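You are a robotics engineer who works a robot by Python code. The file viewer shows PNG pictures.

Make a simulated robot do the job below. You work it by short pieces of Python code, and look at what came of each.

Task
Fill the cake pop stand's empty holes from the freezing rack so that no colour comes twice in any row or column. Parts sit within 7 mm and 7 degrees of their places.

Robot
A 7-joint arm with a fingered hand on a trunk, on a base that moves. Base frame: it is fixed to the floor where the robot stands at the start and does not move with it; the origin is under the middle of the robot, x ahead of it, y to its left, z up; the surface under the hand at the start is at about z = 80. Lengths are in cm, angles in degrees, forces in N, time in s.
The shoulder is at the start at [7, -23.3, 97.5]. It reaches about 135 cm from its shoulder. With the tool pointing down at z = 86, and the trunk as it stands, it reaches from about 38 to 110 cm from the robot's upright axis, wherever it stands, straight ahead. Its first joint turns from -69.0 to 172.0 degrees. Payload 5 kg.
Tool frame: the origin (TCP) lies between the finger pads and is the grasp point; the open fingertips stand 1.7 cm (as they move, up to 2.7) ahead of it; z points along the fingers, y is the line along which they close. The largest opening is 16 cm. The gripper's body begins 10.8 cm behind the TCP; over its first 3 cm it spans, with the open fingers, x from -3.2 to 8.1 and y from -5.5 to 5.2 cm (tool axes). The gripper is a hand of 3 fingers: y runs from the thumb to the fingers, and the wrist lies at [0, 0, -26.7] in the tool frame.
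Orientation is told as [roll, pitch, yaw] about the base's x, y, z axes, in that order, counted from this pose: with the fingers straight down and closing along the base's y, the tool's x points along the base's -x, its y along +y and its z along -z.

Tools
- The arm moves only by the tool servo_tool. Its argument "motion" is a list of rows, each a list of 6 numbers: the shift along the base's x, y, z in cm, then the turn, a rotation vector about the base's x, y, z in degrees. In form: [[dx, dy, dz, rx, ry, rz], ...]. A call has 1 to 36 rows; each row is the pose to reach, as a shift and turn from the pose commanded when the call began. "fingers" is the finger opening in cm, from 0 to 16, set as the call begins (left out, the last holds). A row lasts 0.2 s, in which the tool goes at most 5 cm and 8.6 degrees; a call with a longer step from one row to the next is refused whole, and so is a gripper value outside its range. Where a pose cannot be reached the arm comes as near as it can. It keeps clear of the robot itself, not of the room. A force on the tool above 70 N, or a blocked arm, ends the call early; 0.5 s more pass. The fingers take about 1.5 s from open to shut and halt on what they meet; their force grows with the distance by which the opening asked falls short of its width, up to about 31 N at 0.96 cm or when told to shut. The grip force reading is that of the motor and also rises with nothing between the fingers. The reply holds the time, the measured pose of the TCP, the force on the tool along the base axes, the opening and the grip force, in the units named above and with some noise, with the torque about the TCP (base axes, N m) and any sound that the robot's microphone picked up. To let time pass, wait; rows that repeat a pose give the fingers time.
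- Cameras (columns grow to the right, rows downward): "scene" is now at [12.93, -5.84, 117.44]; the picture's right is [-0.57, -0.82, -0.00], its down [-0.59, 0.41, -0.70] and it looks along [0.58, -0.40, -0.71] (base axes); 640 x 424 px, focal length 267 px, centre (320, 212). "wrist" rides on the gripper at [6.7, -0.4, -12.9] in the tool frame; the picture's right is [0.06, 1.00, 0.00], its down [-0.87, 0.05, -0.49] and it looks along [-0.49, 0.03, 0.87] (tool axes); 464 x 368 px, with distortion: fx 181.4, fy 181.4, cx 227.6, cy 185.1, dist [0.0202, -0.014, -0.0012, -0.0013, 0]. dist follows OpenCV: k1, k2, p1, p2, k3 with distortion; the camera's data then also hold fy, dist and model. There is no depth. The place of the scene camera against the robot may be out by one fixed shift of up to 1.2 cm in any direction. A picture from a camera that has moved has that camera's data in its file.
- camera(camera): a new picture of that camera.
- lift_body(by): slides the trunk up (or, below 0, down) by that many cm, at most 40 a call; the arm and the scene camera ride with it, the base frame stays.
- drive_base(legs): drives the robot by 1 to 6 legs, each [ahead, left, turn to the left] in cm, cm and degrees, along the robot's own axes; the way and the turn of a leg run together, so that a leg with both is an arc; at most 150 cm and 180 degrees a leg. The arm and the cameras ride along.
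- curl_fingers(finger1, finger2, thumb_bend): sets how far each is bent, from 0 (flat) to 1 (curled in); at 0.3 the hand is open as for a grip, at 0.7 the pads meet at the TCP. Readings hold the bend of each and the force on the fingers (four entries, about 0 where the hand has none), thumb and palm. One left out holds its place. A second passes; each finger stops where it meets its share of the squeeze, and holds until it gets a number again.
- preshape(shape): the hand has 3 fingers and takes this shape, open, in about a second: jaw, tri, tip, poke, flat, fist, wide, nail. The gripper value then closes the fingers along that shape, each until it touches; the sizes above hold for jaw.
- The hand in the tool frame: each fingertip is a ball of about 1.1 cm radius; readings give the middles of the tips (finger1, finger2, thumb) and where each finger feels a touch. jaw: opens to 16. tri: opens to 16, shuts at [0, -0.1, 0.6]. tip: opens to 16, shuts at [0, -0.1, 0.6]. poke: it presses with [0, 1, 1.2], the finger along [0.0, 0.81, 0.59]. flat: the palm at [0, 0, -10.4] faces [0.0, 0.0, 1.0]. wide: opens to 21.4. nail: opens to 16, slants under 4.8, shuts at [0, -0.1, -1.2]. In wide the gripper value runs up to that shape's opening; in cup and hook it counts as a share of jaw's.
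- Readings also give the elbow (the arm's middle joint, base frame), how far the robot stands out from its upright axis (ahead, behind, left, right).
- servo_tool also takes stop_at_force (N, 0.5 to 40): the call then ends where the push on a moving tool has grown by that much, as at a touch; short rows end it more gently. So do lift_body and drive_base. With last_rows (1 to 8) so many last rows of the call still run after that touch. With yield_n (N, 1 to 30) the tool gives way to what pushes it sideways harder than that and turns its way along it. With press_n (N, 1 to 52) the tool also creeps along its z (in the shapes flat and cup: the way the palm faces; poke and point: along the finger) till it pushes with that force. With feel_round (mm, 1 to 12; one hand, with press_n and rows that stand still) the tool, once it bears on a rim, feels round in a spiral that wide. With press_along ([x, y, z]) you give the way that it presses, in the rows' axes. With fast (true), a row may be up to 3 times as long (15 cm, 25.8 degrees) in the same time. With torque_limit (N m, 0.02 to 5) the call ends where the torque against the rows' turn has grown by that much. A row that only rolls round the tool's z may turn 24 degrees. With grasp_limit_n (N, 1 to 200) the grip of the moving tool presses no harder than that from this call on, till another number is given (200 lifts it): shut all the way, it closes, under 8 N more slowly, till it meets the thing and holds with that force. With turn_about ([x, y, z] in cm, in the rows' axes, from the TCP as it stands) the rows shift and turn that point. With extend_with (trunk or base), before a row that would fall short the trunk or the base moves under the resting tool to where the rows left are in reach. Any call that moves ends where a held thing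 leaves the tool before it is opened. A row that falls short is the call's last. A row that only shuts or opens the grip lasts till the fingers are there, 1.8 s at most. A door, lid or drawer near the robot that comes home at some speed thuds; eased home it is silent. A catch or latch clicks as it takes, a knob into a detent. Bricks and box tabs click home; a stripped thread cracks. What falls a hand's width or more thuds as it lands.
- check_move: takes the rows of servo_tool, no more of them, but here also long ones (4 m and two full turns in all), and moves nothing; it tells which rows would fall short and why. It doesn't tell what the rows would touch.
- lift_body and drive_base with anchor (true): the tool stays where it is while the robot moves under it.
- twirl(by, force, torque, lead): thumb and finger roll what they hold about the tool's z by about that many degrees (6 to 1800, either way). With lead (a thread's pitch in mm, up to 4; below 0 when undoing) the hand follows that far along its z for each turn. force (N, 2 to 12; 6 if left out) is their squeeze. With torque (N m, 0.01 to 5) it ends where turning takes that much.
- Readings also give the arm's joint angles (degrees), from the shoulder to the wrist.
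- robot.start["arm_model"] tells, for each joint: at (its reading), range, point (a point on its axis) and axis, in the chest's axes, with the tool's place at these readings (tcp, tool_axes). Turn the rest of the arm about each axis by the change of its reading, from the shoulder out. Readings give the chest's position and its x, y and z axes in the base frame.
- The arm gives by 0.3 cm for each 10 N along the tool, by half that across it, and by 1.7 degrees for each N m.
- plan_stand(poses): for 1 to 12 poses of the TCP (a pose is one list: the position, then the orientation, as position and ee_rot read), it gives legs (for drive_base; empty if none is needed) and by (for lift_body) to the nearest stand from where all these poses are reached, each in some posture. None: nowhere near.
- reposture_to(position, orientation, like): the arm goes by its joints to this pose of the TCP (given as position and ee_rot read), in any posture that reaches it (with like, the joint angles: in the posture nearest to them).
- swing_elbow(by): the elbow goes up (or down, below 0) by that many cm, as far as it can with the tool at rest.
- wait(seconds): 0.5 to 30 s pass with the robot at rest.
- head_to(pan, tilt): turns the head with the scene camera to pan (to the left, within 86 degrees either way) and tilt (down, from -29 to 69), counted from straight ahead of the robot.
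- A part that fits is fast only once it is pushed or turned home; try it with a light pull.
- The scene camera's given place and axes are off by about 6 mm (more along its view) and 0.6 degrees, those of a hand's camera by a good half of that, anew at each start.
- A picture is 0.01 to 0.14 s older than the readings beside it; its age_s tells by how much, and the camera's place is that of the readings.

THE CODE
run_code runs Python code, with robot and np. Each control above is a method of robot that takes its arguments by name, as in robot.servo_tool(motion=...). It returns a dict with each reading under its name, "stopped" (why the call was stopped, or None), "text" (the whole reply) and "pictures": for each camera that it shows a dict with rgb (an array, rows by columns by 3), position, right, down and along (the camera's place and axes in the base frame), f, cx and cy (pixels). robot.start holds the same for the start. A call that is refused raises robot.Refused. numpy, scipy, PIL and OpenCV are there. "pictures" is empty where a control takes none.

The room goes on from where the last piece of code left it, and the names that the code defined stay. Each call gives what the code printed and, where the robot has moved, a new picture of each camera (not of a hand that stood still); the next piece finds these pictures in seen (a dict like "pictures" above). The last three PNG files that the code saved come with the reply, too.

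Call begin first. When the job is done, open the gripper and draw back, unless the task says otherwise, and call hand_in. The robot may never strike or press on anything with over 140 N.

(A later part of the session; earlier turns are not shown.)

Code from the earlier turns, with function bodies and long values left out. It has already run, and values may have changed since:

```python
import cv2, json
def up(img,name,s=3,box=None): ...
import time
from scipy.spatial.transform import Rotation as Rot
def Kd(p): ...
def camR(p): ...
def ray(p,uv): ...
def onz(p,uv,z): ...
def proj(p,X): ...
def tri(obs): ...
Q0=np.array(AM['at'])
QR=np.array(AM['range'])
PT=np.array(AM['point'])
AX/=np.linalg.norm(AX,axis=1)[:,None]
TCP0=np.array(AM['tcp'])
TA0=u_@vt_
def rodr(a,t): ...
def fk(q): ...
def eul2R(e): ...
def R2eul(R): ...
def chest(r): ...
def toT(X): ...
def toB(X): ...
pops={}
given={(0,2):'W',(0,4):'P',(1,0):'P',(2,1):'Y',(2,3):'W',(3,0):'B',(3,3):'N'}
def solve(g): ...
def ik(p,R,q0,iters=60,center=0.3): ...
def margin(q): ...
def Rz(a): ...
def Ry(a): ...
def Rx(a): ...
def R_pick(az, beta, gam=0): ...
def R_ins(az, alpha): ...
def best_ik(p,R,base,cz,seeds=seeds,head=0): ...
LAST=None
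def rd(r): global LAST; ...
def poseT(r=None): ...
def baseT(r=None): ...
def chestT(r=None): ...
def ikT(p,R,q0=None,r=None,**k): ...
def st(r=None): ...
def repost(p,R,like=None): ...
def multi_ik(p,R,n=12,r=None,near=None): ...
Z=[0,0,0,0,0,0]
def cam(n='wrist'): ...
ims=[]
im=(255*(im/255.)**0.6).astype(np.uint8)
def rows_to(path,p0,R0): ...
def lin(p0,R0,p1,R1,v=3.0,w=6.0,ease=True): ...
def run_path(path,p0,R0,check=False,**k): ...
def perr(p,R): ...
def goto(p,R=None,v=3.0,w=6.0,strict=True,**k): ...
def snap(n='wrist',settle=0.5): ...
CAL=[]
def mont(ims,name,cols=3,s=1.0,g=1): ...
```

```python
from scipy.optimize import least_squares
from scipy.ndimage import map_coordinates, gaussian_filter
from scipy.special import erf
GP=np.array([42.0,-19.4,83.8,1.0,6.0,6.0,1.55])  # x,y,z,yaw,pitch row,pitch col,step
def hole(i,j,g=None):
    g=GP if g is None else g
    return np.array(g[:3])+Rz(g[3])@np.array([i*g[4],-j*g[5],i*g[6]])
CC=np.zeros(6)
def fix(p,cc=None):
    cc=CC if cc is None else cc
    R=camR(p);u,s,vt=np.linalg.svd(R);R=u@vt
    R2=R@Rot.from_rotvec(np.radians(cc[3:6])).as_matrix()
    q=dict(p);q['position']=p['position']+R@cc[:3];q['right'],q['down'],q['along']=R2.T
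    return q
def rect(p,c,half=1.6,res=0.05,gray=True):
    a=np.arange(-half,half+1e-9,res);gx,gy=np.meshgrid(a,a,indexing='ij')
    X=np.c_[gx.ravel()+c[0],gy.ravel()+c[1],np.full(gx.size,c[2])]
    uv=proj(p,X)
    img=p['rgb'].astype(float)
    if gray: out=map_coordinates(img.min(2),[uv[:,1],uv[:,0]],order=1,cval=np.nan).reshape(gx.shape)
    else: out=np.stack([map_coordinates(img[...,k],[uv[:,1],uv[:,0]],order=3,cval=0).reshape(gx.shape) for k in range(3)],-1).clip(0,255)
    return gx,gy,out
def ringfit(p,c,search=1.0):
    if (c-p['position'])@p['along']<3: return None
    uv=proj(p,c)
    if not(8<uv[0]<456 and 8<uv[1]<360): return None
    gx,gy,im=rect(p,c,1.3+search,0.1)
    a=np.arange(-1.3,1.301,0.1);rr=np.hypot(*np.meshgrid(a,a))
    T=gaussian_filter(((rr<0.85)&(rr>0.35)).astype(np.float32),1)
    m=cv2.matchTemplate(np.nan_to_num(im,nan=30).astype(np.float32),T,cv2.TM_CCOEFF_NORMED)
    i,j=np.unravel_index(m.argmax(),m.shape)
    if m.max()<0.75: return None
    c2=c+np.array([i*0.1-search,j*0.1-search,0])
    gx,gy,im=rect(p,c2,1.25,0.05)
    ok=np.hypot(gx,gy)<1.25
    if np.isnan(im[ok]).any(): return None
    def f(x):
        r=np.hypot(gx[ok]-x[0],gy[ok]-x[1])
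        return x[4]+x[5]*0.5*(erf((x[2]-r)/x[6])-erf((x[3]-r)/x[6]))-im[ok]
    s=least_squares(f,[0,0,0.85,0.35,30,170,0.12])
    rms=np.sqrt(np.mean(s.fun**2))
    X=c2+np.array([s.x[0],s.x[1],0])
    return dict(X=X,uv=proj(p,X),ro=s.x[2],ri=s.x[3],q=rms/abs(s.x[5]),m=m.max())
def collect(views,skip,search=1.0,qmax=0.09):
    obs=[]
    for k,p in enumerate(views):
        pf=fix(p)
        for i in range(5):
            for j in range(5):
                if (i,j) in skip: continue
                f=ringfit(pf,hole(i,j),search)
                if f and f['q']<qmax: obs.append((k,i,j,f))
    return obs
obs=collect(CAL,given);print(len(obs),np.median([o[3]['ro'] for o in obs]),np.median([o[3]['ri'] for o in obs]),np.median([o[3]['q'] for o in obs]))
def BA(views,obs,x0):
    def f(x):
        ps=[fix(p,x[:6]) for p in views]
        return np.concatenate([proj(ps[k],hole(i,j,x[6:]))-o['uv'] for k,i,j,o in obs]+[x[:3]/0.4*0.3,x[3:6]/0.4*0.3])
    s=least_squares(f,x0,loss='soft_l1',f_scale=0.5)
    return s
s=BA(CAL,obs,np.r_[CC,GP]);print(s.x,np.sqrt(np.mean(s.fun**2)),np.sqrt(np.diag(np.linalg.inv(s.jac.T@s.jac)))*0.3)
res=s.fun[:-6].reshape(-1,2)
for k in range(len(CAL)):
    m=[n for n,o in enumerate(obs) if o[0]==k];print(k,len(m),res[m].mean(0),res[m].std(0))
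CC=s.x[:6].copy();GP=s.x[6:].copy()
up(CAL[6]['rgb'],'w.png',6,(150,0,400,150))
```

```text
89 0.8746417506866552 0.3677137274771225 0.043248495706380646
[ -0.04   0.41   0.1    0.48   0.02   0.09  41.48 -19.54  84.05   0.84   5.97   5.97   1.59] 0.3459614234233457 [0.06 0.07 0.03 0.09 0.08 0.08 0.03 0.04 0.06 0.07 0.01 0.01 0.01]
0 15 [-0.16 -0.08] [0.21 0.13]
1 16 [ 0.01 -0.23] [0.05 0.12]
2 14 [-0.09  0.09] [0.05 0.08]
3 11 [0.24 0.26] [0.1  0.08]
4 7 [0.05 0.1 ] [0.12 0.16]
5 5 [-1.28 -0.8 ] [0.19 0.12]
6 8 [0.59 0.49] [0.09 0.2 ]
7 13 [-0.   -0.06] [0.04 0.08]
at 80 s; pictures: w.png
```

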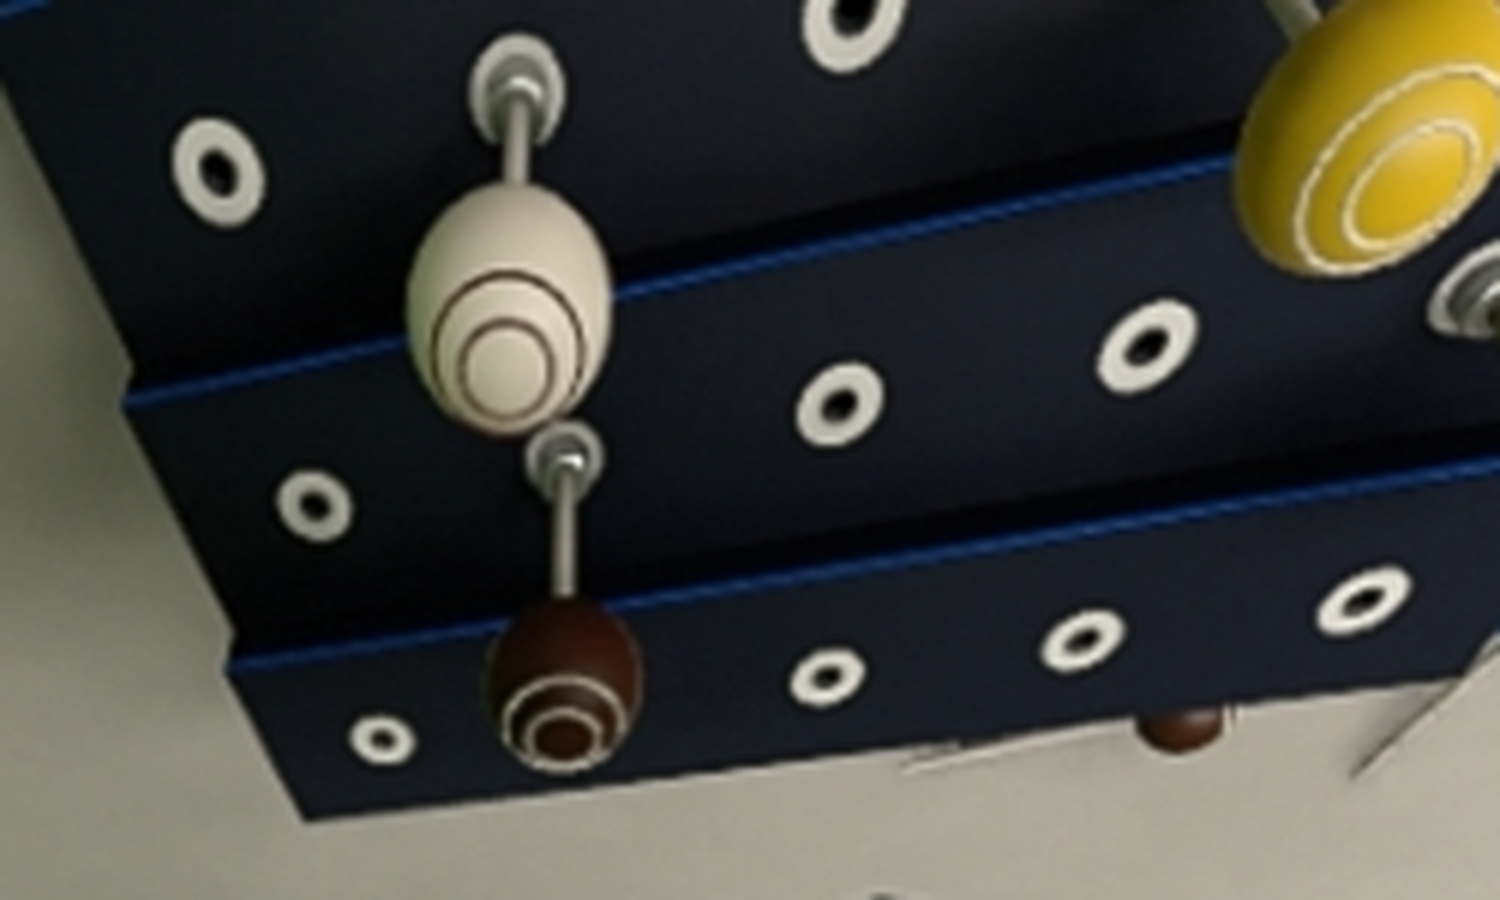

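```python
ps=[snap() for _ in range(6)]
print(np.array([p['position'] for p in ps]).std(0),np.array([p['along'] for p in ps]).std(0)*57.3,np.array([p['tcp'][0] for p in ps]).std(0))
def camtool(p):
    t,R=p['tcp'];return R.T@(p['position']-t),R.T@camR(p)
cts=[camtool(p) for p in CAL+ps]
CT_p=np.mean([c[0] for c in cts],0);CT_R=Rot.from_matrix([c[1] for c in cts]).mean().as_matrix()
print(CT_p,np.std([c[0] for c in cts],0),CT_R)
def toolcam(rgb=None):
    p=dict(CAL[0]);p['position']=CT_p;p['right'],p['down'],p['along']=CT_R.T;p['rgb']=rgb
    return fix(p)
tc=toolcam()
def onx(p,uv,x):
    v=ray(p,uv);return p['position']+v*(x-p['position'][0])/v[0]
for n,uv,x in [('f1 tip',(265,162),1.5),('f2 tip',(259,195),-1.5),('th tip',(193,174),0),('f1 dist',(294,157),2.7),('f1 mid',(351,185),2.9),('th dist',(168,172),1.3),('th mid',(98,198),1.5),('f2 dist',(285,195),-0.3)]:
    print(n,onx(tc,uv,x))
print(proj(tc,np.array([[1.5,2.7,0.65],[-1.5,2.7,0.65],[0,-2.9,0.55]])))
im=(255*(ims[3]/255.)**0.55).astype(np.uint8);up(im,'w.png',3.4)
```

```text
[0. 0. 0.] [0. 0. 0.] [0. 0. 0.]
[  6.64  -0.36 -12.86] [0.06 0.06 0.04] [[ 0.06 -0.87 -0.49]
 [ 1.    0.05  0.03]
 [-0.   -0.49  0.87]]
f1 tip [ 1.5   2.66 -0.67]
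f2 tip [-1.5   2.71 -0.38]
th tip [ 0.   -2.64 -0.22]
f1 dist [ 2.7   3.83 -2.71]
f1 mid [ 2.9   4.97 -6.39]
th dist [ 1.3  -3.71 -2.8 ]
th mid [ 1.5  -5.75 -6.21]
f2 dist [-0.3   4.1  -2.16]
[[262.38 155.75]
 [257.02 188.66]
 [191.37 169.73]]
at 83 s; pictures: scene, wrist, w.png
```

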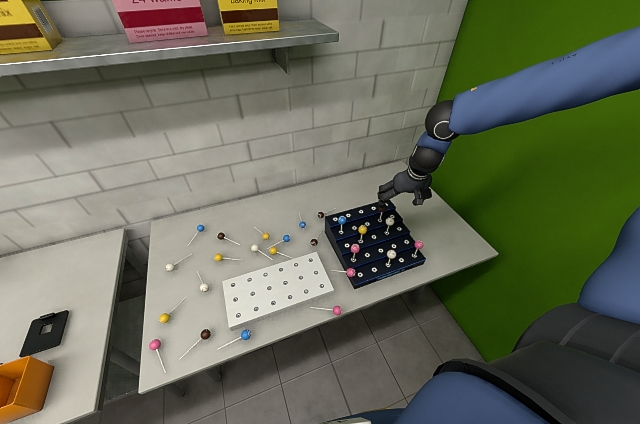

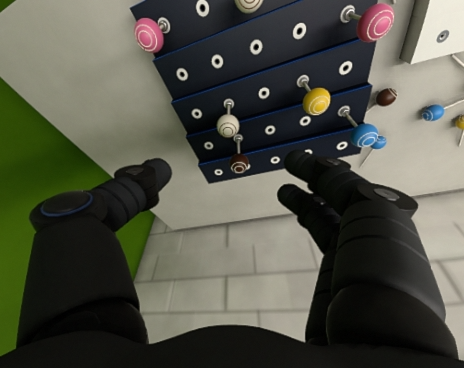

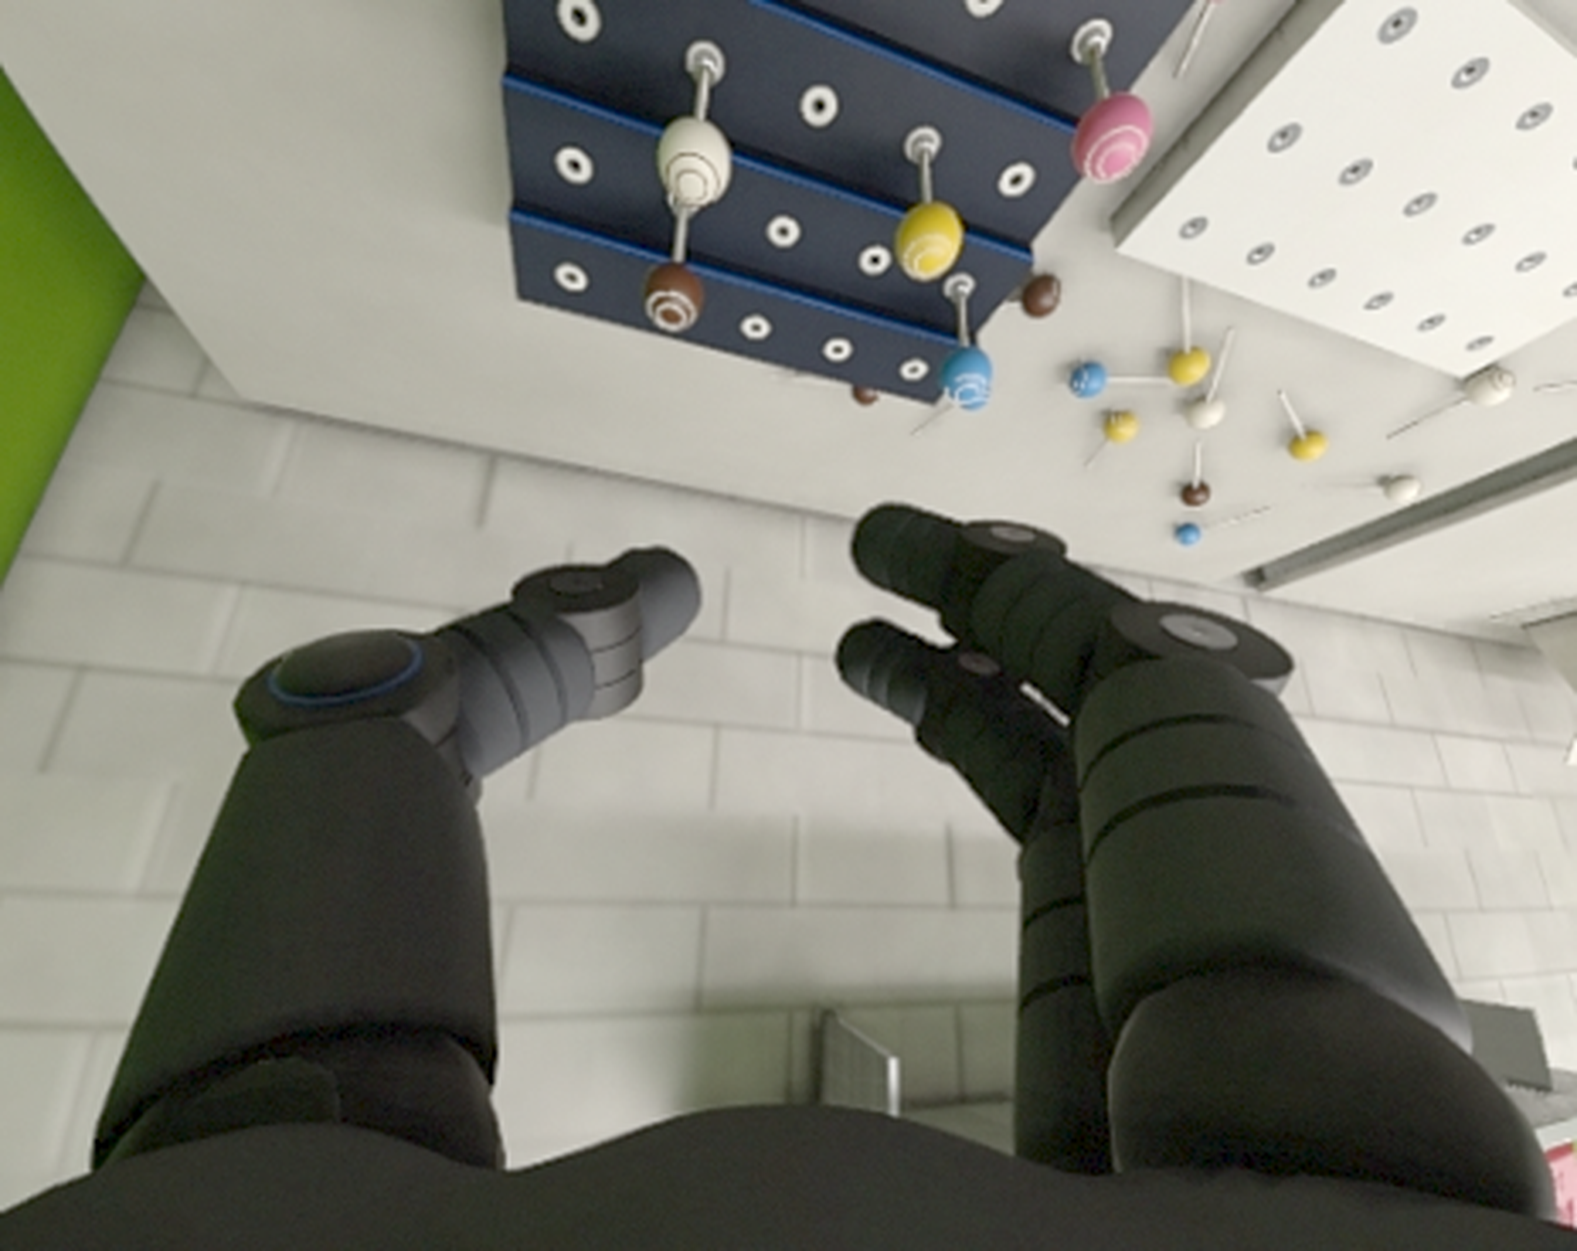

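```python
def chk(p,R):
    p0,R0=poseT()
    r=robot.check_move(motion=rows_to(lin(p0,R0,np.array(p,float),R,8,12,False),p0,R0));return r['text']
goto((50,-25,114),R_ins(10,10))
goto((48,0,112),R_ins(10,0));st()
SV=[]
for p,R in [((42,8,102),R_ins(10,0)),((50,2,100),R_ins(60,0)),((52,8,100),R_ins(100,-10)),((58,10,100),R_ins(140,-20))]:
    print(chk(p,R))
    goto(p,R);SV.append(snap());st()
mont([c['rgb'] for c in SV],'m.png',2,1.7)
```

```text
t 88.8 p [ 47.95  -0.1  111.75] z [-0. -0. -1.] x [-0.98 -0.17  0.  ] q [-64. 147.  51. 120. -59.   7.  72.] F [-0.14  0.57  0.1 ] op 8.97 0.1 stop None
would fall short: row 1, 2 (row 1: joint 1, 2 at its end (1 is at the shoulder); short by 5.6 cm and 0.0 degrees; another posture of the arm reaches the last pose; with extend_with the robot looks for a place from which the rows are in reach)
fingertips at the last pose, as now bent (base frame): [[37.5, -18.4, 101.5], [40.0, -20.1, 101.5], [32.4, -28.5, 101.7]]
t: 89.6
position: [34.37, -32.77, 110.9]
ee_rot: [0.3, 0.0, -34.6]
ft_force: [0.3, 1.1, 0.0]
wrist_torque: [0.0, -0.01, -0.03]
opening: 8.97
finger_force: 0.0
shape: jaw
bend: [0.48, 0.48, 0.48]
finger forces: [0.0, 0.0, 0.0, 0.0, 0.1, 0.0]
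fingertips: [[1.52, 5.47, 0.72], [-1.48, 5.44, 0.69], [-0.02, -5.69, 0.47]]
joint angles: [-65.7, 147.0, 51.8, 120.9, -59.0, 5.3, 72.6]
elbow: [1.32, -49.42, 168.48]
out of reach, approached as far as the arm can: row 2 (row 2: joint 1, 2 at its end (1 is at the shoulder); short by 1.8 cm and 0.0 degrees)
joints allow a turn about the tool's z of: [100.0, -240.0]
trunk travel left (down, up): [-89.9, 4.1]
robot x, y, heading: [0.12, 24.04, -44.6]
stands out: [69.5, 28.0, 28.0, 61.6]
chest position: [-0.07, 23.26, 150.64]
chest axes: [[0.7124, -0.7017, -0.0047], [0.7017, 0.7124, 0.0032], [0.0011, -0.0056, 1.0]]
head pan, tilt: [-20.0, 44.9]
Traceback (most recent call last):
  File "code18", line 10, in <module>
    goto(p,R);SV.append(snap());st()
    ~~~~^^^^^
  File "code15", line 29, in goto
    print(r['text']);raise RuntimeError('goto fell short %s %s'%(e,r['stopped']))
                     ^^^^^^^^^^^^^^^^^^^^^^^^^^^^^^^^^^^^^^^^^^^^^^^^^^^^^^^^^^^^
RuntimeError: goto fell short (np.float64(12.692614653903666), np.float64(0.3000000000000001)) None
at 90 s; pictures: scene, wrist
```

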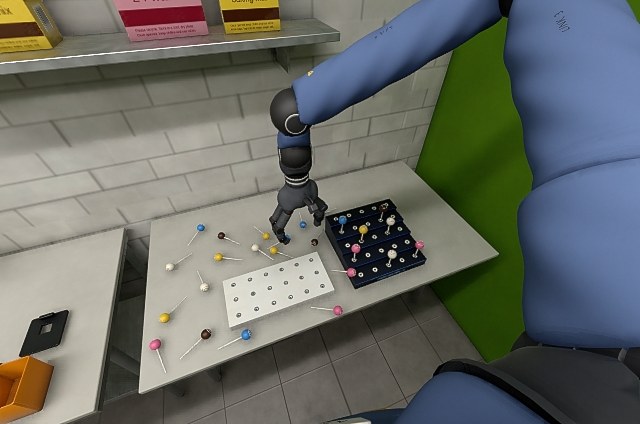

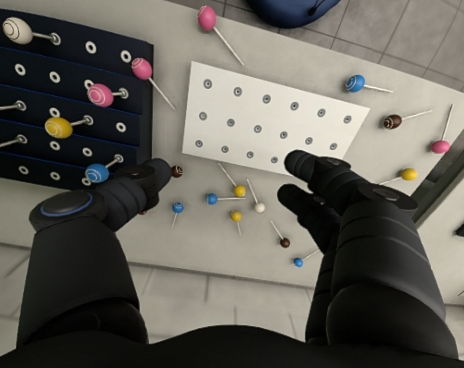

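```python
def fkT(q,b):  # b = X,Y,heading,cz
    pp,RR,pts,axs=fk(q);Rb=Rz(b[2]);c=np.array([b[0],b[1],b[3]])+Rb@np.array([0.3,-0.8,0])
    return c+Rb@pp,Rb@RR,c+pts@Rb.T
def curb():
    xy,h,cz=baseT();return np.array([xy[0],xy[1],h,cz])
MID=QR.mean(1);HALF=(QR[:,1]-QR[:,0])/2
def qcost(q,pts):
    m=np.minimum(q-QR[:,0],QR[:,1]-q)
    want=np.array([35,30,25,28,30,35,30.])
    return np.r_[np.maximum(0,want-m)/10,max(0,q[1]-68)/10,max(0,45-q[3])/10,max(0,abs(q[5])-70)/10,
                 max(0,-76-pts[3,1])/2,max(0,pts[3,0]-70)/2,max(0,118-pts[3,2])/3]
PSEEDS=[np.array(s,float) for s in [(40,50,-50,100,-20,0,0),(70,50,-80,80,0,20,100),(70,50,-80,80,0,20,-100),(20,40,-10,90,-20,-40,0),(60,30,-30,60,0,-50,120),(60,30,-30,60,0,-50,-120)]]
def plan(poses,free=(1,1,1,1),b0=None,wb=1.0,seeds_=None,xmax=-5):
    b0=curb() if b0 is None else np.array(b0,float);n=len(poses);fr=np.array(free,bool)
    lo=np.r_[np.tile(QR[:,0],n),np.array([-50,-20,-50,110])[fr]];hi=np.r_[np.tile(QR[:,1],n),np.array([xmax,90,60,151])[fr]]
    def un(x):
        b=b0.copy();b[fr]=x[7*n:];return x[:7*n].reshape(n,7),b
    def f(x):
        qs,b=un(x);out=[]
        for q,(p,R) in zip(qs,poses):
            pp,RR,pts=fkT(q,b)
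            out+=[(pp-p)*5,(RR-R).ravel()*100,qcost(q,pts),(q-MID)/400]
        out+=[np.diff(qs,axis=0).ravel()/40,(b-b0)*np.array([1/40,1/60,1/30,1/40])*wb,[b[2]/40]]
        return np.concatenate(out)
    res=[]
    for s in (seeds_ or PSEEDS):
        x0=np.clip(np.r_[np.tile(s,n),b0[fr]],lo+1e-3,hi-1e-3)
        o=least_squares(f,x0,bounds=(lo,hi),max_nfev=60);res.append((o.cost,)+un(o.x))
    res.sort(key=lambda r:r[0]);return res[0]
t0=time.time()
def popaz(k):
    d=pops[k]['tip']-pops[k]['ball'];return np.degrees(np.arctan2(d[1],d[0]))
for az in (-60,-30,0,30,60,90):
    c,qs,b=plan([(np.array((54,-31,97.)),R_ins(az,48)),(np.array((54,-31,110.)),R_ins(az,48))]);print(az,'%.2f'%c,np.round(qs[0]),np.round(b),'%d'%min(margin(q) for q in qs))
for k in pops:
    R=R_pick(popaz(k),32);c,qs,b=plan([(pops[k]['ball'],R),(pops[k]['ball']+[0,0,18],R)]);print(k,'%d'%popaz(k),'%.2f'%c,np.round(qs[0]),np.round(b),'%d'%min(margin(q) for q in qs))
print(time.time()-t0)
```

```text
-60 0.49 [  73.   64. -101.   74.  -41.  -44.   60.] [-28.  57.  -2. 151.] 29
-30 0.36 [ 36.  65. -52.  90. -26. -44.  14.] [-31.  41.  -3. 151.] 39
0 0.23 [  8.  62. -19.  98. -30. -26. -15.] [-26.  32.  -2. 151.] 38
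30 0.15 [ 11.  62. -20.  97. -40.  -6. -32.] [-24.  22.  -2. 151.] 35
60 0.14 [ 32.  64. -45.  93. -48.  14. -47.] [-22.  11.  -2. 151.] 29
90 0.20 [ 67.  64. -92.  88. -47.  35. -63.] [-18.   5.  -1. 151.] 29
B1 140 0.99 [  83.   19. -124.   44.  -55.   52.   96.] [ -5.  22.  21. 142.] 21
N1 -133 9.33 [  82.   30. -137.   60.  -73.   27.   13.] [ -5.  34.  32. 151.] 4
W1 -58 2.03 [  76.   29. -123.   44.  -55.  -14.  -85.] [-35.  90.  11. 151.] 19
Y1 -110 7.07 [  74.   48. -128.   43.  -69.    4.  -44.] [-23.  90.  22. 151.] 3
W2 -141 5.79 [  84.   20. -136.   69.  -68.   32.   37.] [ -5.   8.  29. 151.] 8
Y2 24 0.43 [  85.   18. -122.   83.  -31.  -22. -142.] [-19.   8.  -0. 143.] 24
Y3 -125 6.14 [  85.   12. -138.   76.  -70.   23.   28.] [ -5.   5.  22. 151.] 7
B2 98 0.34 [  75.   34. -106.   70.  -46.   24.  122.] [-16.  17.   0. 147.] 29
B3 -7 0.40 [  84.   28. -122.   82.  -38.  -29. -122.] [-21.  15.  -0. 145.] 24
N3 -44 0.70 [  69.   59. -107.   77.  -38.  -31. -120.] [-20.  61.   1. 151.] 28
W3 15 0.49 [  82.   16. -121.   91.  -38.  -35. -126.] [-26.  29.   2. 147.] 25
Y4 -46 1.77 [  77.   26. -118.   60.  -53.  -26.  -93.] [-50.  86.   2. 151.] 21
P1 -161 0.75 [  98.    5. -125.  104.  -56.   32.   88.] [ -5.  37.  10. 133.] 21
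N4 117 0.39 [  70.   17. -105.   88.  -47.    6.  130.] [-22.  19.  -0. 149.] 29
B4 93 0.48 [ 59.  47. -95. 101. -44.  -1. 130.] [-27.  37.  -1. 151.] 29
P3 58 0.57 [ 42.  62. -71.  91. -44.   3. 132.] [-34.  41.  -7. 151.] 28
N2 -71 0.99 [  68.   55. -110.   45.  -45.  -14. -104.] [-10.  70.   7. 151.] 25
P2 47 0.62 [ 50.  63. -75.  84. -44.   8. 135.] [-24.  44. -12. 151.] 28
70.37773108482361
at 90 s; pictures: none, as the robot has not moved
```

```python
def drive_to(b,tol=1.5):
    cb=curb();d=Rz(-cb[2])@np.r_[np.array(b[:2])-cb[:2],0];dh=b[2]-cb[2]
    legs=[]
    if np.hypot(d[0],d[1])>tol: legs.append([float(d[0]),float(d[1]),0])
    if abs(dh)>2: legs.append([0,0,float(dh)])
    if legs:
        r=rd(robot.drive_base(legs=legs))
        if r['stopped']: print(r['text']);raise RuntimeError('drive stopped')
def lift_to(cz):
    d=cz-curb()[3]
    if abs(d)>2:
        r=rd(robot.lift_body(by=float(np.clip(d,-40,40))))
        if r['stopped']: print(r['text']);raise RuntimeError('lift stopped')
def jpath(q1,b=None,n=13,show=True):
    b=curb() if b is None else b;qa=np.array(LAST['joint angles']);P_=[];E=[];Wr=[]
    for s in np.linspace(0,1,n):
        pp,RR,pts=fkT(qa+(q1-qa)*s,b);P_.append(pp);E.append(pts[3]);Wr.append(pts[5])
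    P_=np.array(P_);E=np.array(E);Wr=np.array(Wr)
    if show: print('tcp',P_.min(0),P_.max(0),'elbow',E.min(0),E.max(0),'wrist',Wr.min(0),Wr.max(0))
    return P_,E,Wr
poses=[(np.array(p,float),R) for p,R in [((52,8,112),R_ins(60,0)),((42,8,102),R_ins(20,0)),((48,0,100),R_ins(70,0)),((52,8,100),R_ins(120,-10)),((56,10,100),R_ins(170,-20))]]
c,qs,b=plan(poses,seeds_=PSEEDS[:2]);print(c,np.round(qs),b)
drive_to(b);print(curb());jpath(qs[0])
```

```text
28.488992137511342 [[  25.   92.  -31.  106.  -84.    0.  -32.]
 [  34.   99.  -60.  115.  -63.   -3.   11.]
 [  39.   95.  -63.  100.  -66.   -0.  -50.]
 [  49.   88.  -68.  108.  -72.  -17.  -88.]
 [  48.   93.  -73.  111.  -50.  -20. -143.]] [-15.71  66.48  13.55 151.  ]
[-15.92  66.62  14.2  150.63]
tcp [ 50.23   5.36 111.49] [ 63.49  66.17 128.  ] elbow [ 12.21  -8.4  152.02] [ 47.58  29.26 178.48] wrist [ 50.07   7.87 138.16] [ 57.99  66.16 153.35]
at 93 s; pictures: scene, wrist
```

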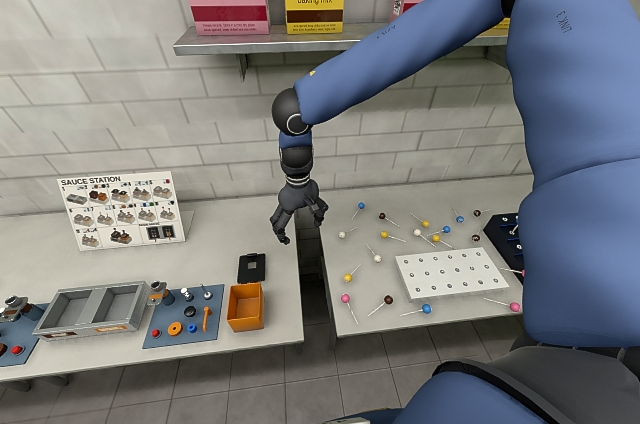

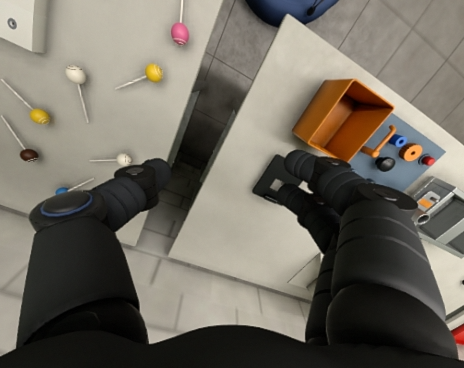

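```python
def fkv(Q,B):
    n=len(Q);R=np.tile(np.eye(3),(n,1,1));t=np.zeros((n,3));pts=np.zeros((n,7,3))
    for i in range(7):
        pts[:,i]=R@PT[i]+t
        a=np.radians(Q[:,i]-Q0[i]);K=np.cross(np.eye(3),AX[i])
        Ri=np.eye(3)+np.sin(a)[:,None,None]*K+(1-np.cos(a))[:,None,None]*(K@K)
        t=t+np.einsum('nij,nj->ni',R,PT[i]-Ri@PT[i]);R=R@Ri
    h=np.radians(B[:,2]);Rb=np.zeros((n,3,3));Rb[:,0,0]=Rb[:,1,1]=np.cos(h);Rb[:,1,0]=np.sin(h);Rb[:,0,1]=-np.sin(h);Rb[:,2,2]=1
    c=B[:,[0,1,3]]+Rb@np.array([0.3,-0.8,0])
    return c+np.einsum('nij,nj->ni',Rb,R@TCP0+t),Rb@R@TA0,c[:,None]+np.einsum('nij,nkj->nki',Rb,pts)
print(fkv(qs[:1],b[None])[0],fkT(qs[0],b)[0])
WANT=np.array([35,30,25,28,30,35,30.])
def plan(poses,free=(1,1,1,1),b0=None,wb=1.0,seeds_=None,xmax=-5,ymax=60,allres=False):
    b0=curb() if b0 is None else np.array(b0,float);n=len(poses);fr=np.array(free,bool)
    lo=np.r_[np.tile(QR[:,0],n),np.array([-50,-20,-50,110])[fr]];hi=np.r_[np.tile(QR[:,1],n),np.array([xmax,ymax,60,151])[fr]]
    Pd=np.array([p for p,R in poses],float);Rd=np.array([R for p,R in poses])
    def F(X,w):
        m=len(X);Q=X[:,:7*n].reshape(m,n,7);B=np.tile(b0,(m,1));B[:,fr]=X[:,7*n:]
        pp,RR,pts=fkv(Q.reshape(-1,7),np.repeat(B,n,0));pp=pp.reshape(m,n,3);RR=RR.reshape(m,n,3,3);el=pts[:,3].reshape(m,n,3)
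        mg=np.minimum(Q-QR[:,0],QR[:,1]-Q);z=lambda a:np.maximum(0,a)
        parts=[(pp-Pd)*w,(RR-Rd)*30*w,z(WANT-mg)/10,z(Q[...,1]-68)/10,z(45-Q[...,3])/10,z(np.abs(Q[...,5])-70)/10,z(-76-el[...,1])/2,z(el[...,0]-70)/2,z(118-el[...,2])/3,(Q-MID)/400,np.diff(Q,axis=1)/60,(B-b0)*np.array([1/40,1/60,1/30,1/40])*wb,B[:,2]/40]
        return np.concatenate([a.reshape(m,-1) for a in parts],1)
    def jac(x,w):
        X=np.vstack([x,x+np.eye(len(x))*1e-3]);Y=F(X,w);return ((Y[1:]-Y[0])/1e-3).T
    res=[]
    for s in (PSEEDS if seeds_ is None else seeds_):
        x=np.clip(np.r_[np.tile(s,n),b0[fr]],lo+1e-3,hi-1e-3)
        for w in (0.05,0.3,2):
            o=least_squares(lambda x:F(x[None],w)[0],x,jac=lambda x:jac(x,w),bounds=(lo,hi),max_nfev=40,ftol=1e-4);x=o.x
        bb=b0.copy();bb[fr]=x[7*n:];res.append((o.cost,x[:7*n].reshape(n,7),bb))
    res.sort(key=lambda r:r[0]);return res if allres else res[0]
t0=time.time()
c,qs,b=plan(poses,b0=(-20,25,0,150));print(c,np.round(qs),b,time.time()-t0)
for k in ['N1','Y1','W2','Y3','W1','Y4']:
  for be in (32,20):
    R=R_pick(popaz(k),be);c_,qs_,b_=plan([(pops[k]['ball'],R),(pops[k]['ball']+[0,0,15],R)],b0=(-20,25,0,150),wb=0.5);print(k,be,'%d'%popaz(k),'%.2f'%c_,np.round(qs_[0]),np.round(b_),'%d'%min(margin(q) for q in qs_))
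```

```text
[[ 51.97   7.99 111.98]] [ 51.97   7.99 111.98]
2.7123804071067523 [[ 111.   11. -125.  101.  -56.   15.   18.]
 [ 103.   14. -124.  112.  -57.    1.   64.]
 [ 101.   20. -125.  104.  -57.    2.    2.]
 [ 102.    5. -127.   98.  -60.    1.  -39.]
 [  99.    8. -125.  102.  -56.  -17.  -89.]] [-20.37  17.49 -10.26 151.  ] 0.8493268489837646
N1 32 -133 8.20 [  82.   34. -136.   63.  -73.   26.   14.] [ -5.  35.  34. 151.] 5
N1 20 -133 3.70 [  84.   26. -131.   66.  -66.   20.   21.] [ -5.  27.  27. 151.] 12
Y1 32 -110 6.92 [  85.   17. -137.   77.  -72.   15.   15.] [ -5.  29.  25. 151.] 6
Y1 20 -110 3.18 [  86.    8. -133.   77.  -66.   10.   12.] [ -5.  29.  11. 151.] 12
W2 32 -141 4.95 [  84.   26. -134.   70.  -67.   32.   40.] [ -5.   2.  37. 151.] 9
W2 20 -141 2.26 [  85.   16. -130.   74.  -63.   20.   43.] [ -5.   3.  23. 151.] 15
Y3 32 -125 5.54 [  85.   21. -136.   78.  -69.   24.   33.] [ -5.  -3.  34. 151.] 8
Y3 20 -125 2.57 [  86.   10. -132.   79.  -64.   14.   32.] [ -5.  -1.  18. 151.] 14
W1 32 -58 2.72 [  75.   39. -124.   42.  -61.   -8.  -69.] [-43.  60.  38. 151.] 14
W1 20 -58 1.63 [  79.   15. -125.   46.  -61.   -2.  -69.] [-31.  60.  13. 151.] 17
Y4 32 -46 1.69 [  78.    5. -124.   50.  -61.  -20.  -77.] [-50.  60.   4. 151.] 17
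Y4 20 -46 1.02 [  79.    9. -124.   49.  -58.   -6.  -81.] [-50.  60.   5. 151.] 19
at 93 s; pictures: none, as the robot has not moved
```

```python
q1=np.array([111,15,-125,101,-56,10,30.]);pp,RR,pts=fkT(q1,curb());print(pp,RR[:,2],poseT()[0])
P_,E,Wr=jpath(q1);print(np.c_[P_,E,Wr])
```

```text
[ 58.85  85.33 111.85] [ 0.08  0.04 -1.  ] [ 50.32  65.59 110.97]
tcp [ 50.23  20.17 100.23] [ 61.3   86.97 121.32] elbow [ 13.86  -8.23 132.66] [ 52.32  47.06 175.86] wrist [ 50.07  15.57 121.14] [ 58.79  84.37 147.58]
[[ 50.23  66.17 111.49  47.58  29.26 168.92  50.07  66.16 138.16]
 [ 59.13  49.02 117.65  39.31  17.64 175.1   55.99  50.48 144.09]
 [ 61.3   33.79 121.32  29.64   7.17 175.86  56.84  35.11 147.58]
 [ 59.42  23.47 120.26  20.91  -1.15 171.3   54.59  22.78 146.48]
 [ 56.71  20.17 114.99  15.2   -6.46 162.65  52.02  15.84 140.89]
 [ 55.27  24.41 108.1   13.86  -8.23 152.04  51.25  15.57 132.93]
 [ 55.33  34.98 102.58  17.16  -6.34 142.03  52.81  21.82 125.64]
 [ 55.69  49.24 100.23  24.3   -1.1  135.    55.68  33.05 121.43]
 [ 55.01  63.96 100.93  33.53   6.8  132.66  58.08  46.83 121.14]
 [ 53.19  76.22 103.11  42.66  16.46 135.71  58.79  60.53 123.94]
 [ 51.73  84.09 105.26  49.5   26.94 143.74  57.9   72.03 128.24]
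 [ 53.07  86.97 107.44  52.32  37.35 155.38  56.71  80.07 132.95]
 [ 58.85  85.33 111.85  50.15  47.06 168.65  56.77  84.37 138.42]]
at 93 s; pictures: none, as the robot has not moved
```

```python
drive_to((-20,42,0));print(curb(),poseT()[0])
goto(poseT()[0]+[4,0,7])
p,R=np.array((54,32,118.)),R_ins(60,0)
q1,e=ikT(p,R,q0=(111,15,-125,101,-56,10,18),center=0.02);print(q1,e);jpath(q1)
repost(p,R,q1);st()
drive_to((-20,18,-5));st()
SV=[]
for (p,R) in poses:
    t=chk(p,R);print(t[:200])
    goto(p,R);SV.append(snap());st()
mont([c['rgb'] for c in SV],'m.png',3,1.15)
```

```text
[-20.1   41.46  -0.2  150.67] [ 44.    24.34 111.  ]
[ 115.8    24.26 -123.53  106.54  -62.17   16.2    18.97] 6.138020748449904e-06
tcp [ 38.78 -21.65 108.29] [ 53.85  35.13 128.75] elbow [-10.79 -38.23 138.  ] [ 35.01  -2.54 178.97] wrist [ 32.84 -26.38 128.88] [ 53.73  32.   155.07]
Traceback (most recent call last):
  File "code23", line 6, in <module>
    repost(p,R,q1);st()
    ~~~~~~^^^^^^^^
  File "code10", line 21, in repost
    return rd(robot.reposture_to(position=[float(x) for x in toB(p)],orientation=[float(x) for x in R2eul(RT@R)],**k))
              ~~~~~~~~~~~~~~~~~~^^^^^^^^^^^^^^^^^^^^^^^^^^^^^^^^^^^^^^^^^^^^^^^^^^^^^^^^^^^^^^^^^^^^^^^^^^^^^^^^^^^^^
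Refused: it found no way there; nothing moved
at 99 s; pictures: scene, wrist
```

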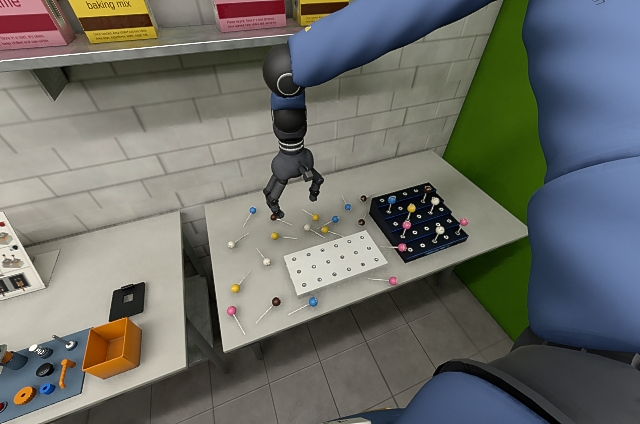

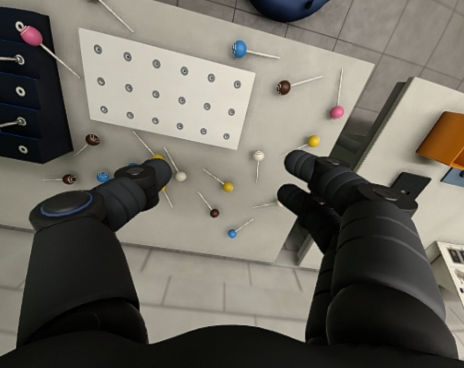

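```python
def fk_now(q):
    c,C=chestT();pp,RR,pts,_=fk(q);return c+C@pp,C@RR
def repost_q(q):
    p,R=fk_now(q);return repost(p,R,q)
st()
way=[np.array(w,float) for w in [(-25,118,12,115,-55,0,60),(25,88,-35,118,-55,-15,45),(72,58,-82,118,-55,-15,30),(105,24,-118,110,-58,5,20)]]
qa=np.array(LAST['joint angles'])
for w in way:
    P_=np.array([fkT(qa+(w-qa)*s,curb())[0] for s in np.linspace(0,1,9)]);print(P_.min(0),P_.max(0),P_[-1],fkT(w,curb())[1][:,2]);qa=w
```

```text
t 98.6 p [ 48.01  24.41 117.85] z [-0.    0.01 -1.  ] x [-0.99 -0.17  0.  ] q [-61. 147.  54. 117. -62.  13.  70.] F [0.35 0.07 0.5 ] op 8.97 0.1 stop None
[ 47.84 -19.09 118.57] [ 52.5   24.56 125.25] [ 48.48 -19.09 124.03] [ 0.31 -0.12 -0.94]
[ 42.89 -25.56 110.59] [ 48.48 -16.69 124.03] [ 45.48 -16.69 110.59] [ 0.47  0.06 -0.88]
[ 45.48 -16.69 106.62] [ 53.6   22.37 110.59] [ 53.6   22.37 108.77] [ 0.35  0.4  -0.85]
[ 49.53  22.37 108.72] [ 53.6   39.73 109.67] [ 49.7   39.46 109.67] [ 0.03  0.12 -0.99]
at 99 s; pictures: none, as the robot has not moved
```

```python
for w in way:
    repost_q(w);st()
drive_to((-20,18,-5));st()
```

```text
t 102.1 p [ 48.47 -19.06 123.4 ] z [ 0.3  -0.11 -0.95] x [-0.88  0.34 -0.32] q [-25. 119.  12. 115. -55.   0.  61.] F [ 0.22  0.63 -1.  ] op 8.97 0.0 stop None
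t 107.4 p [ 45.41 -16.82 109.93] z [ 0.46  0.06 -0.89] x [-0.83  0.38 -0.41] q [ 19.  87. -28. 118. -56. -16.  45.] F [-0.36 -0.92 -0.8 ] op 8.97 0.0 stop None
t 112.0 p [ 53.49  22.41 108.71] z [ 0.35  0.4  -0.85] x [-0.85 -0.25 -0.47] q [ 70.  58. -79. 118. -57. -16.  30.] F [ 0.71 -0.   -0.6 ] op 8.97 0.1 stop None
t 115.5 p [ 49.79  39.6  110.21] z [ 0.02  0.12 -0.99] x [-0.44 -0.89 -0.11] q [ 105.   24. -117.  110.  -59.    5.   20.] F [-0.43 -0.28 -0.2 ] op 8.97 0.1 stop None
t 118.7 p [ 49.33  10.19 110.28] z [ 0.03  0.12 -0.99] x [-0.51 -0.85 -0.12] q [ 105.   24. -117.  110.  -59.    5.   20.] F [ 0.36  0.35 -0.7 ] op 8.97 0.1 stop None
at 119 s; pictures: scene, wrist
```

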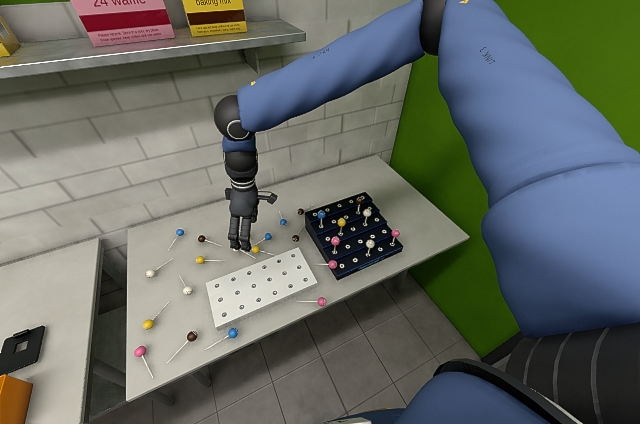

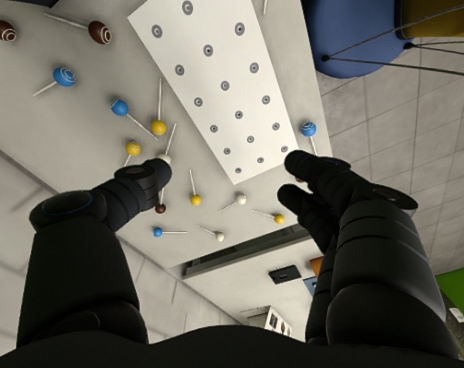

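```python
SV=[]
assert LAST['joint angles'][0]>60
for (p,R) in poses:
    t=chk(p,R);print(t[:200])
    if 'fall short' in t and 'no row' not in t: continue
    goto(p,R);SV.append(snap());st()
mont([c['rgb'] for c in SV],'m.png',3,1.15)
```

```text
every row is in reach
fingertips at the last pose, as now bent (base frame): [[39.8, -25.9, 111.2], [42.7, -25.1, 111.2], [44.2, -36.3, 111.4]]
t 120.1 p [ 52.     8.02 111.98] z [-0. -0. -1.] x [-0.5  -0.86  0.  ] q [ 107.   20. -118.  105.  -65.    9.   18.] F [-0.07  0.64  1.1 ] op 8.97 0.1 stop None
every row is in reach
fingertips at the last pose, as now bent (base frame): [[36.5, -18.2, 101.2], [39.2, -19.4, 101.2], [33.2, -29.0, 101.5]]
t 122.8 p [ 42.18   8.   102.01] z [ 0.  0. -1.] x [-0.94 -0.34 -0.  ] q [  98.   23. -118.  115.  -65.   -4.   64.] F [ 0.14 -0.28 -0.3 ] op 8.97 0.0 stop None
every row is in reach
fingertips at the last pose, as now bent (base frame): [[30.4, -29.3, 99.2], [33.1, -28.0, 99.2], [36.5, -38.7, 99.4]]
t 126.1 p [ 47.82   0.06 100.04] z [ 0.  0. -1.] x [-0.34 -0.94  0.  ] q [ 101.   27. -125.  109.  -58.   -0.    4.] F [ 0.29  0.71 -0.1 ] op 8.97 0.1 stop None
every row is in reach
fingertips at the last pose, as now bent (base frame): [[36.9, -31.0, 99.5], [37.7, -28.2, 98.9], [48.1, -32.4, 99.4]]
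t 129.4 p [52.03  8.05 99.92] z [ 0.09 -0.15 -0.98] x [ 0.49 -0.85  0.18] q [ 100.   13. -125.  102.  -64.   -3.  -38.] F [-0.21  0.5  -0.8 ] op 8.97 0.0 stop None
every row is in reach
fingertips at the last pose, as now bent (base frame): [[43.3, -36.8, 99.8], [41.7, -34.5, 98.8], [51.6, -29.1, 99.5]]
t 132.6 p [ 55.88   9.99 100.1 ] z [ 0.34 -0.06 -0.94] x [ 0.93 -0.17  0.34] q [ 100.   14. -127.  106.  -56.  -19.  -86.] F [ 0.14  0.14 -0.7 ] op 8.97 0.1 stop None
at 133 s; pictures: scene, wrist, m.png
```

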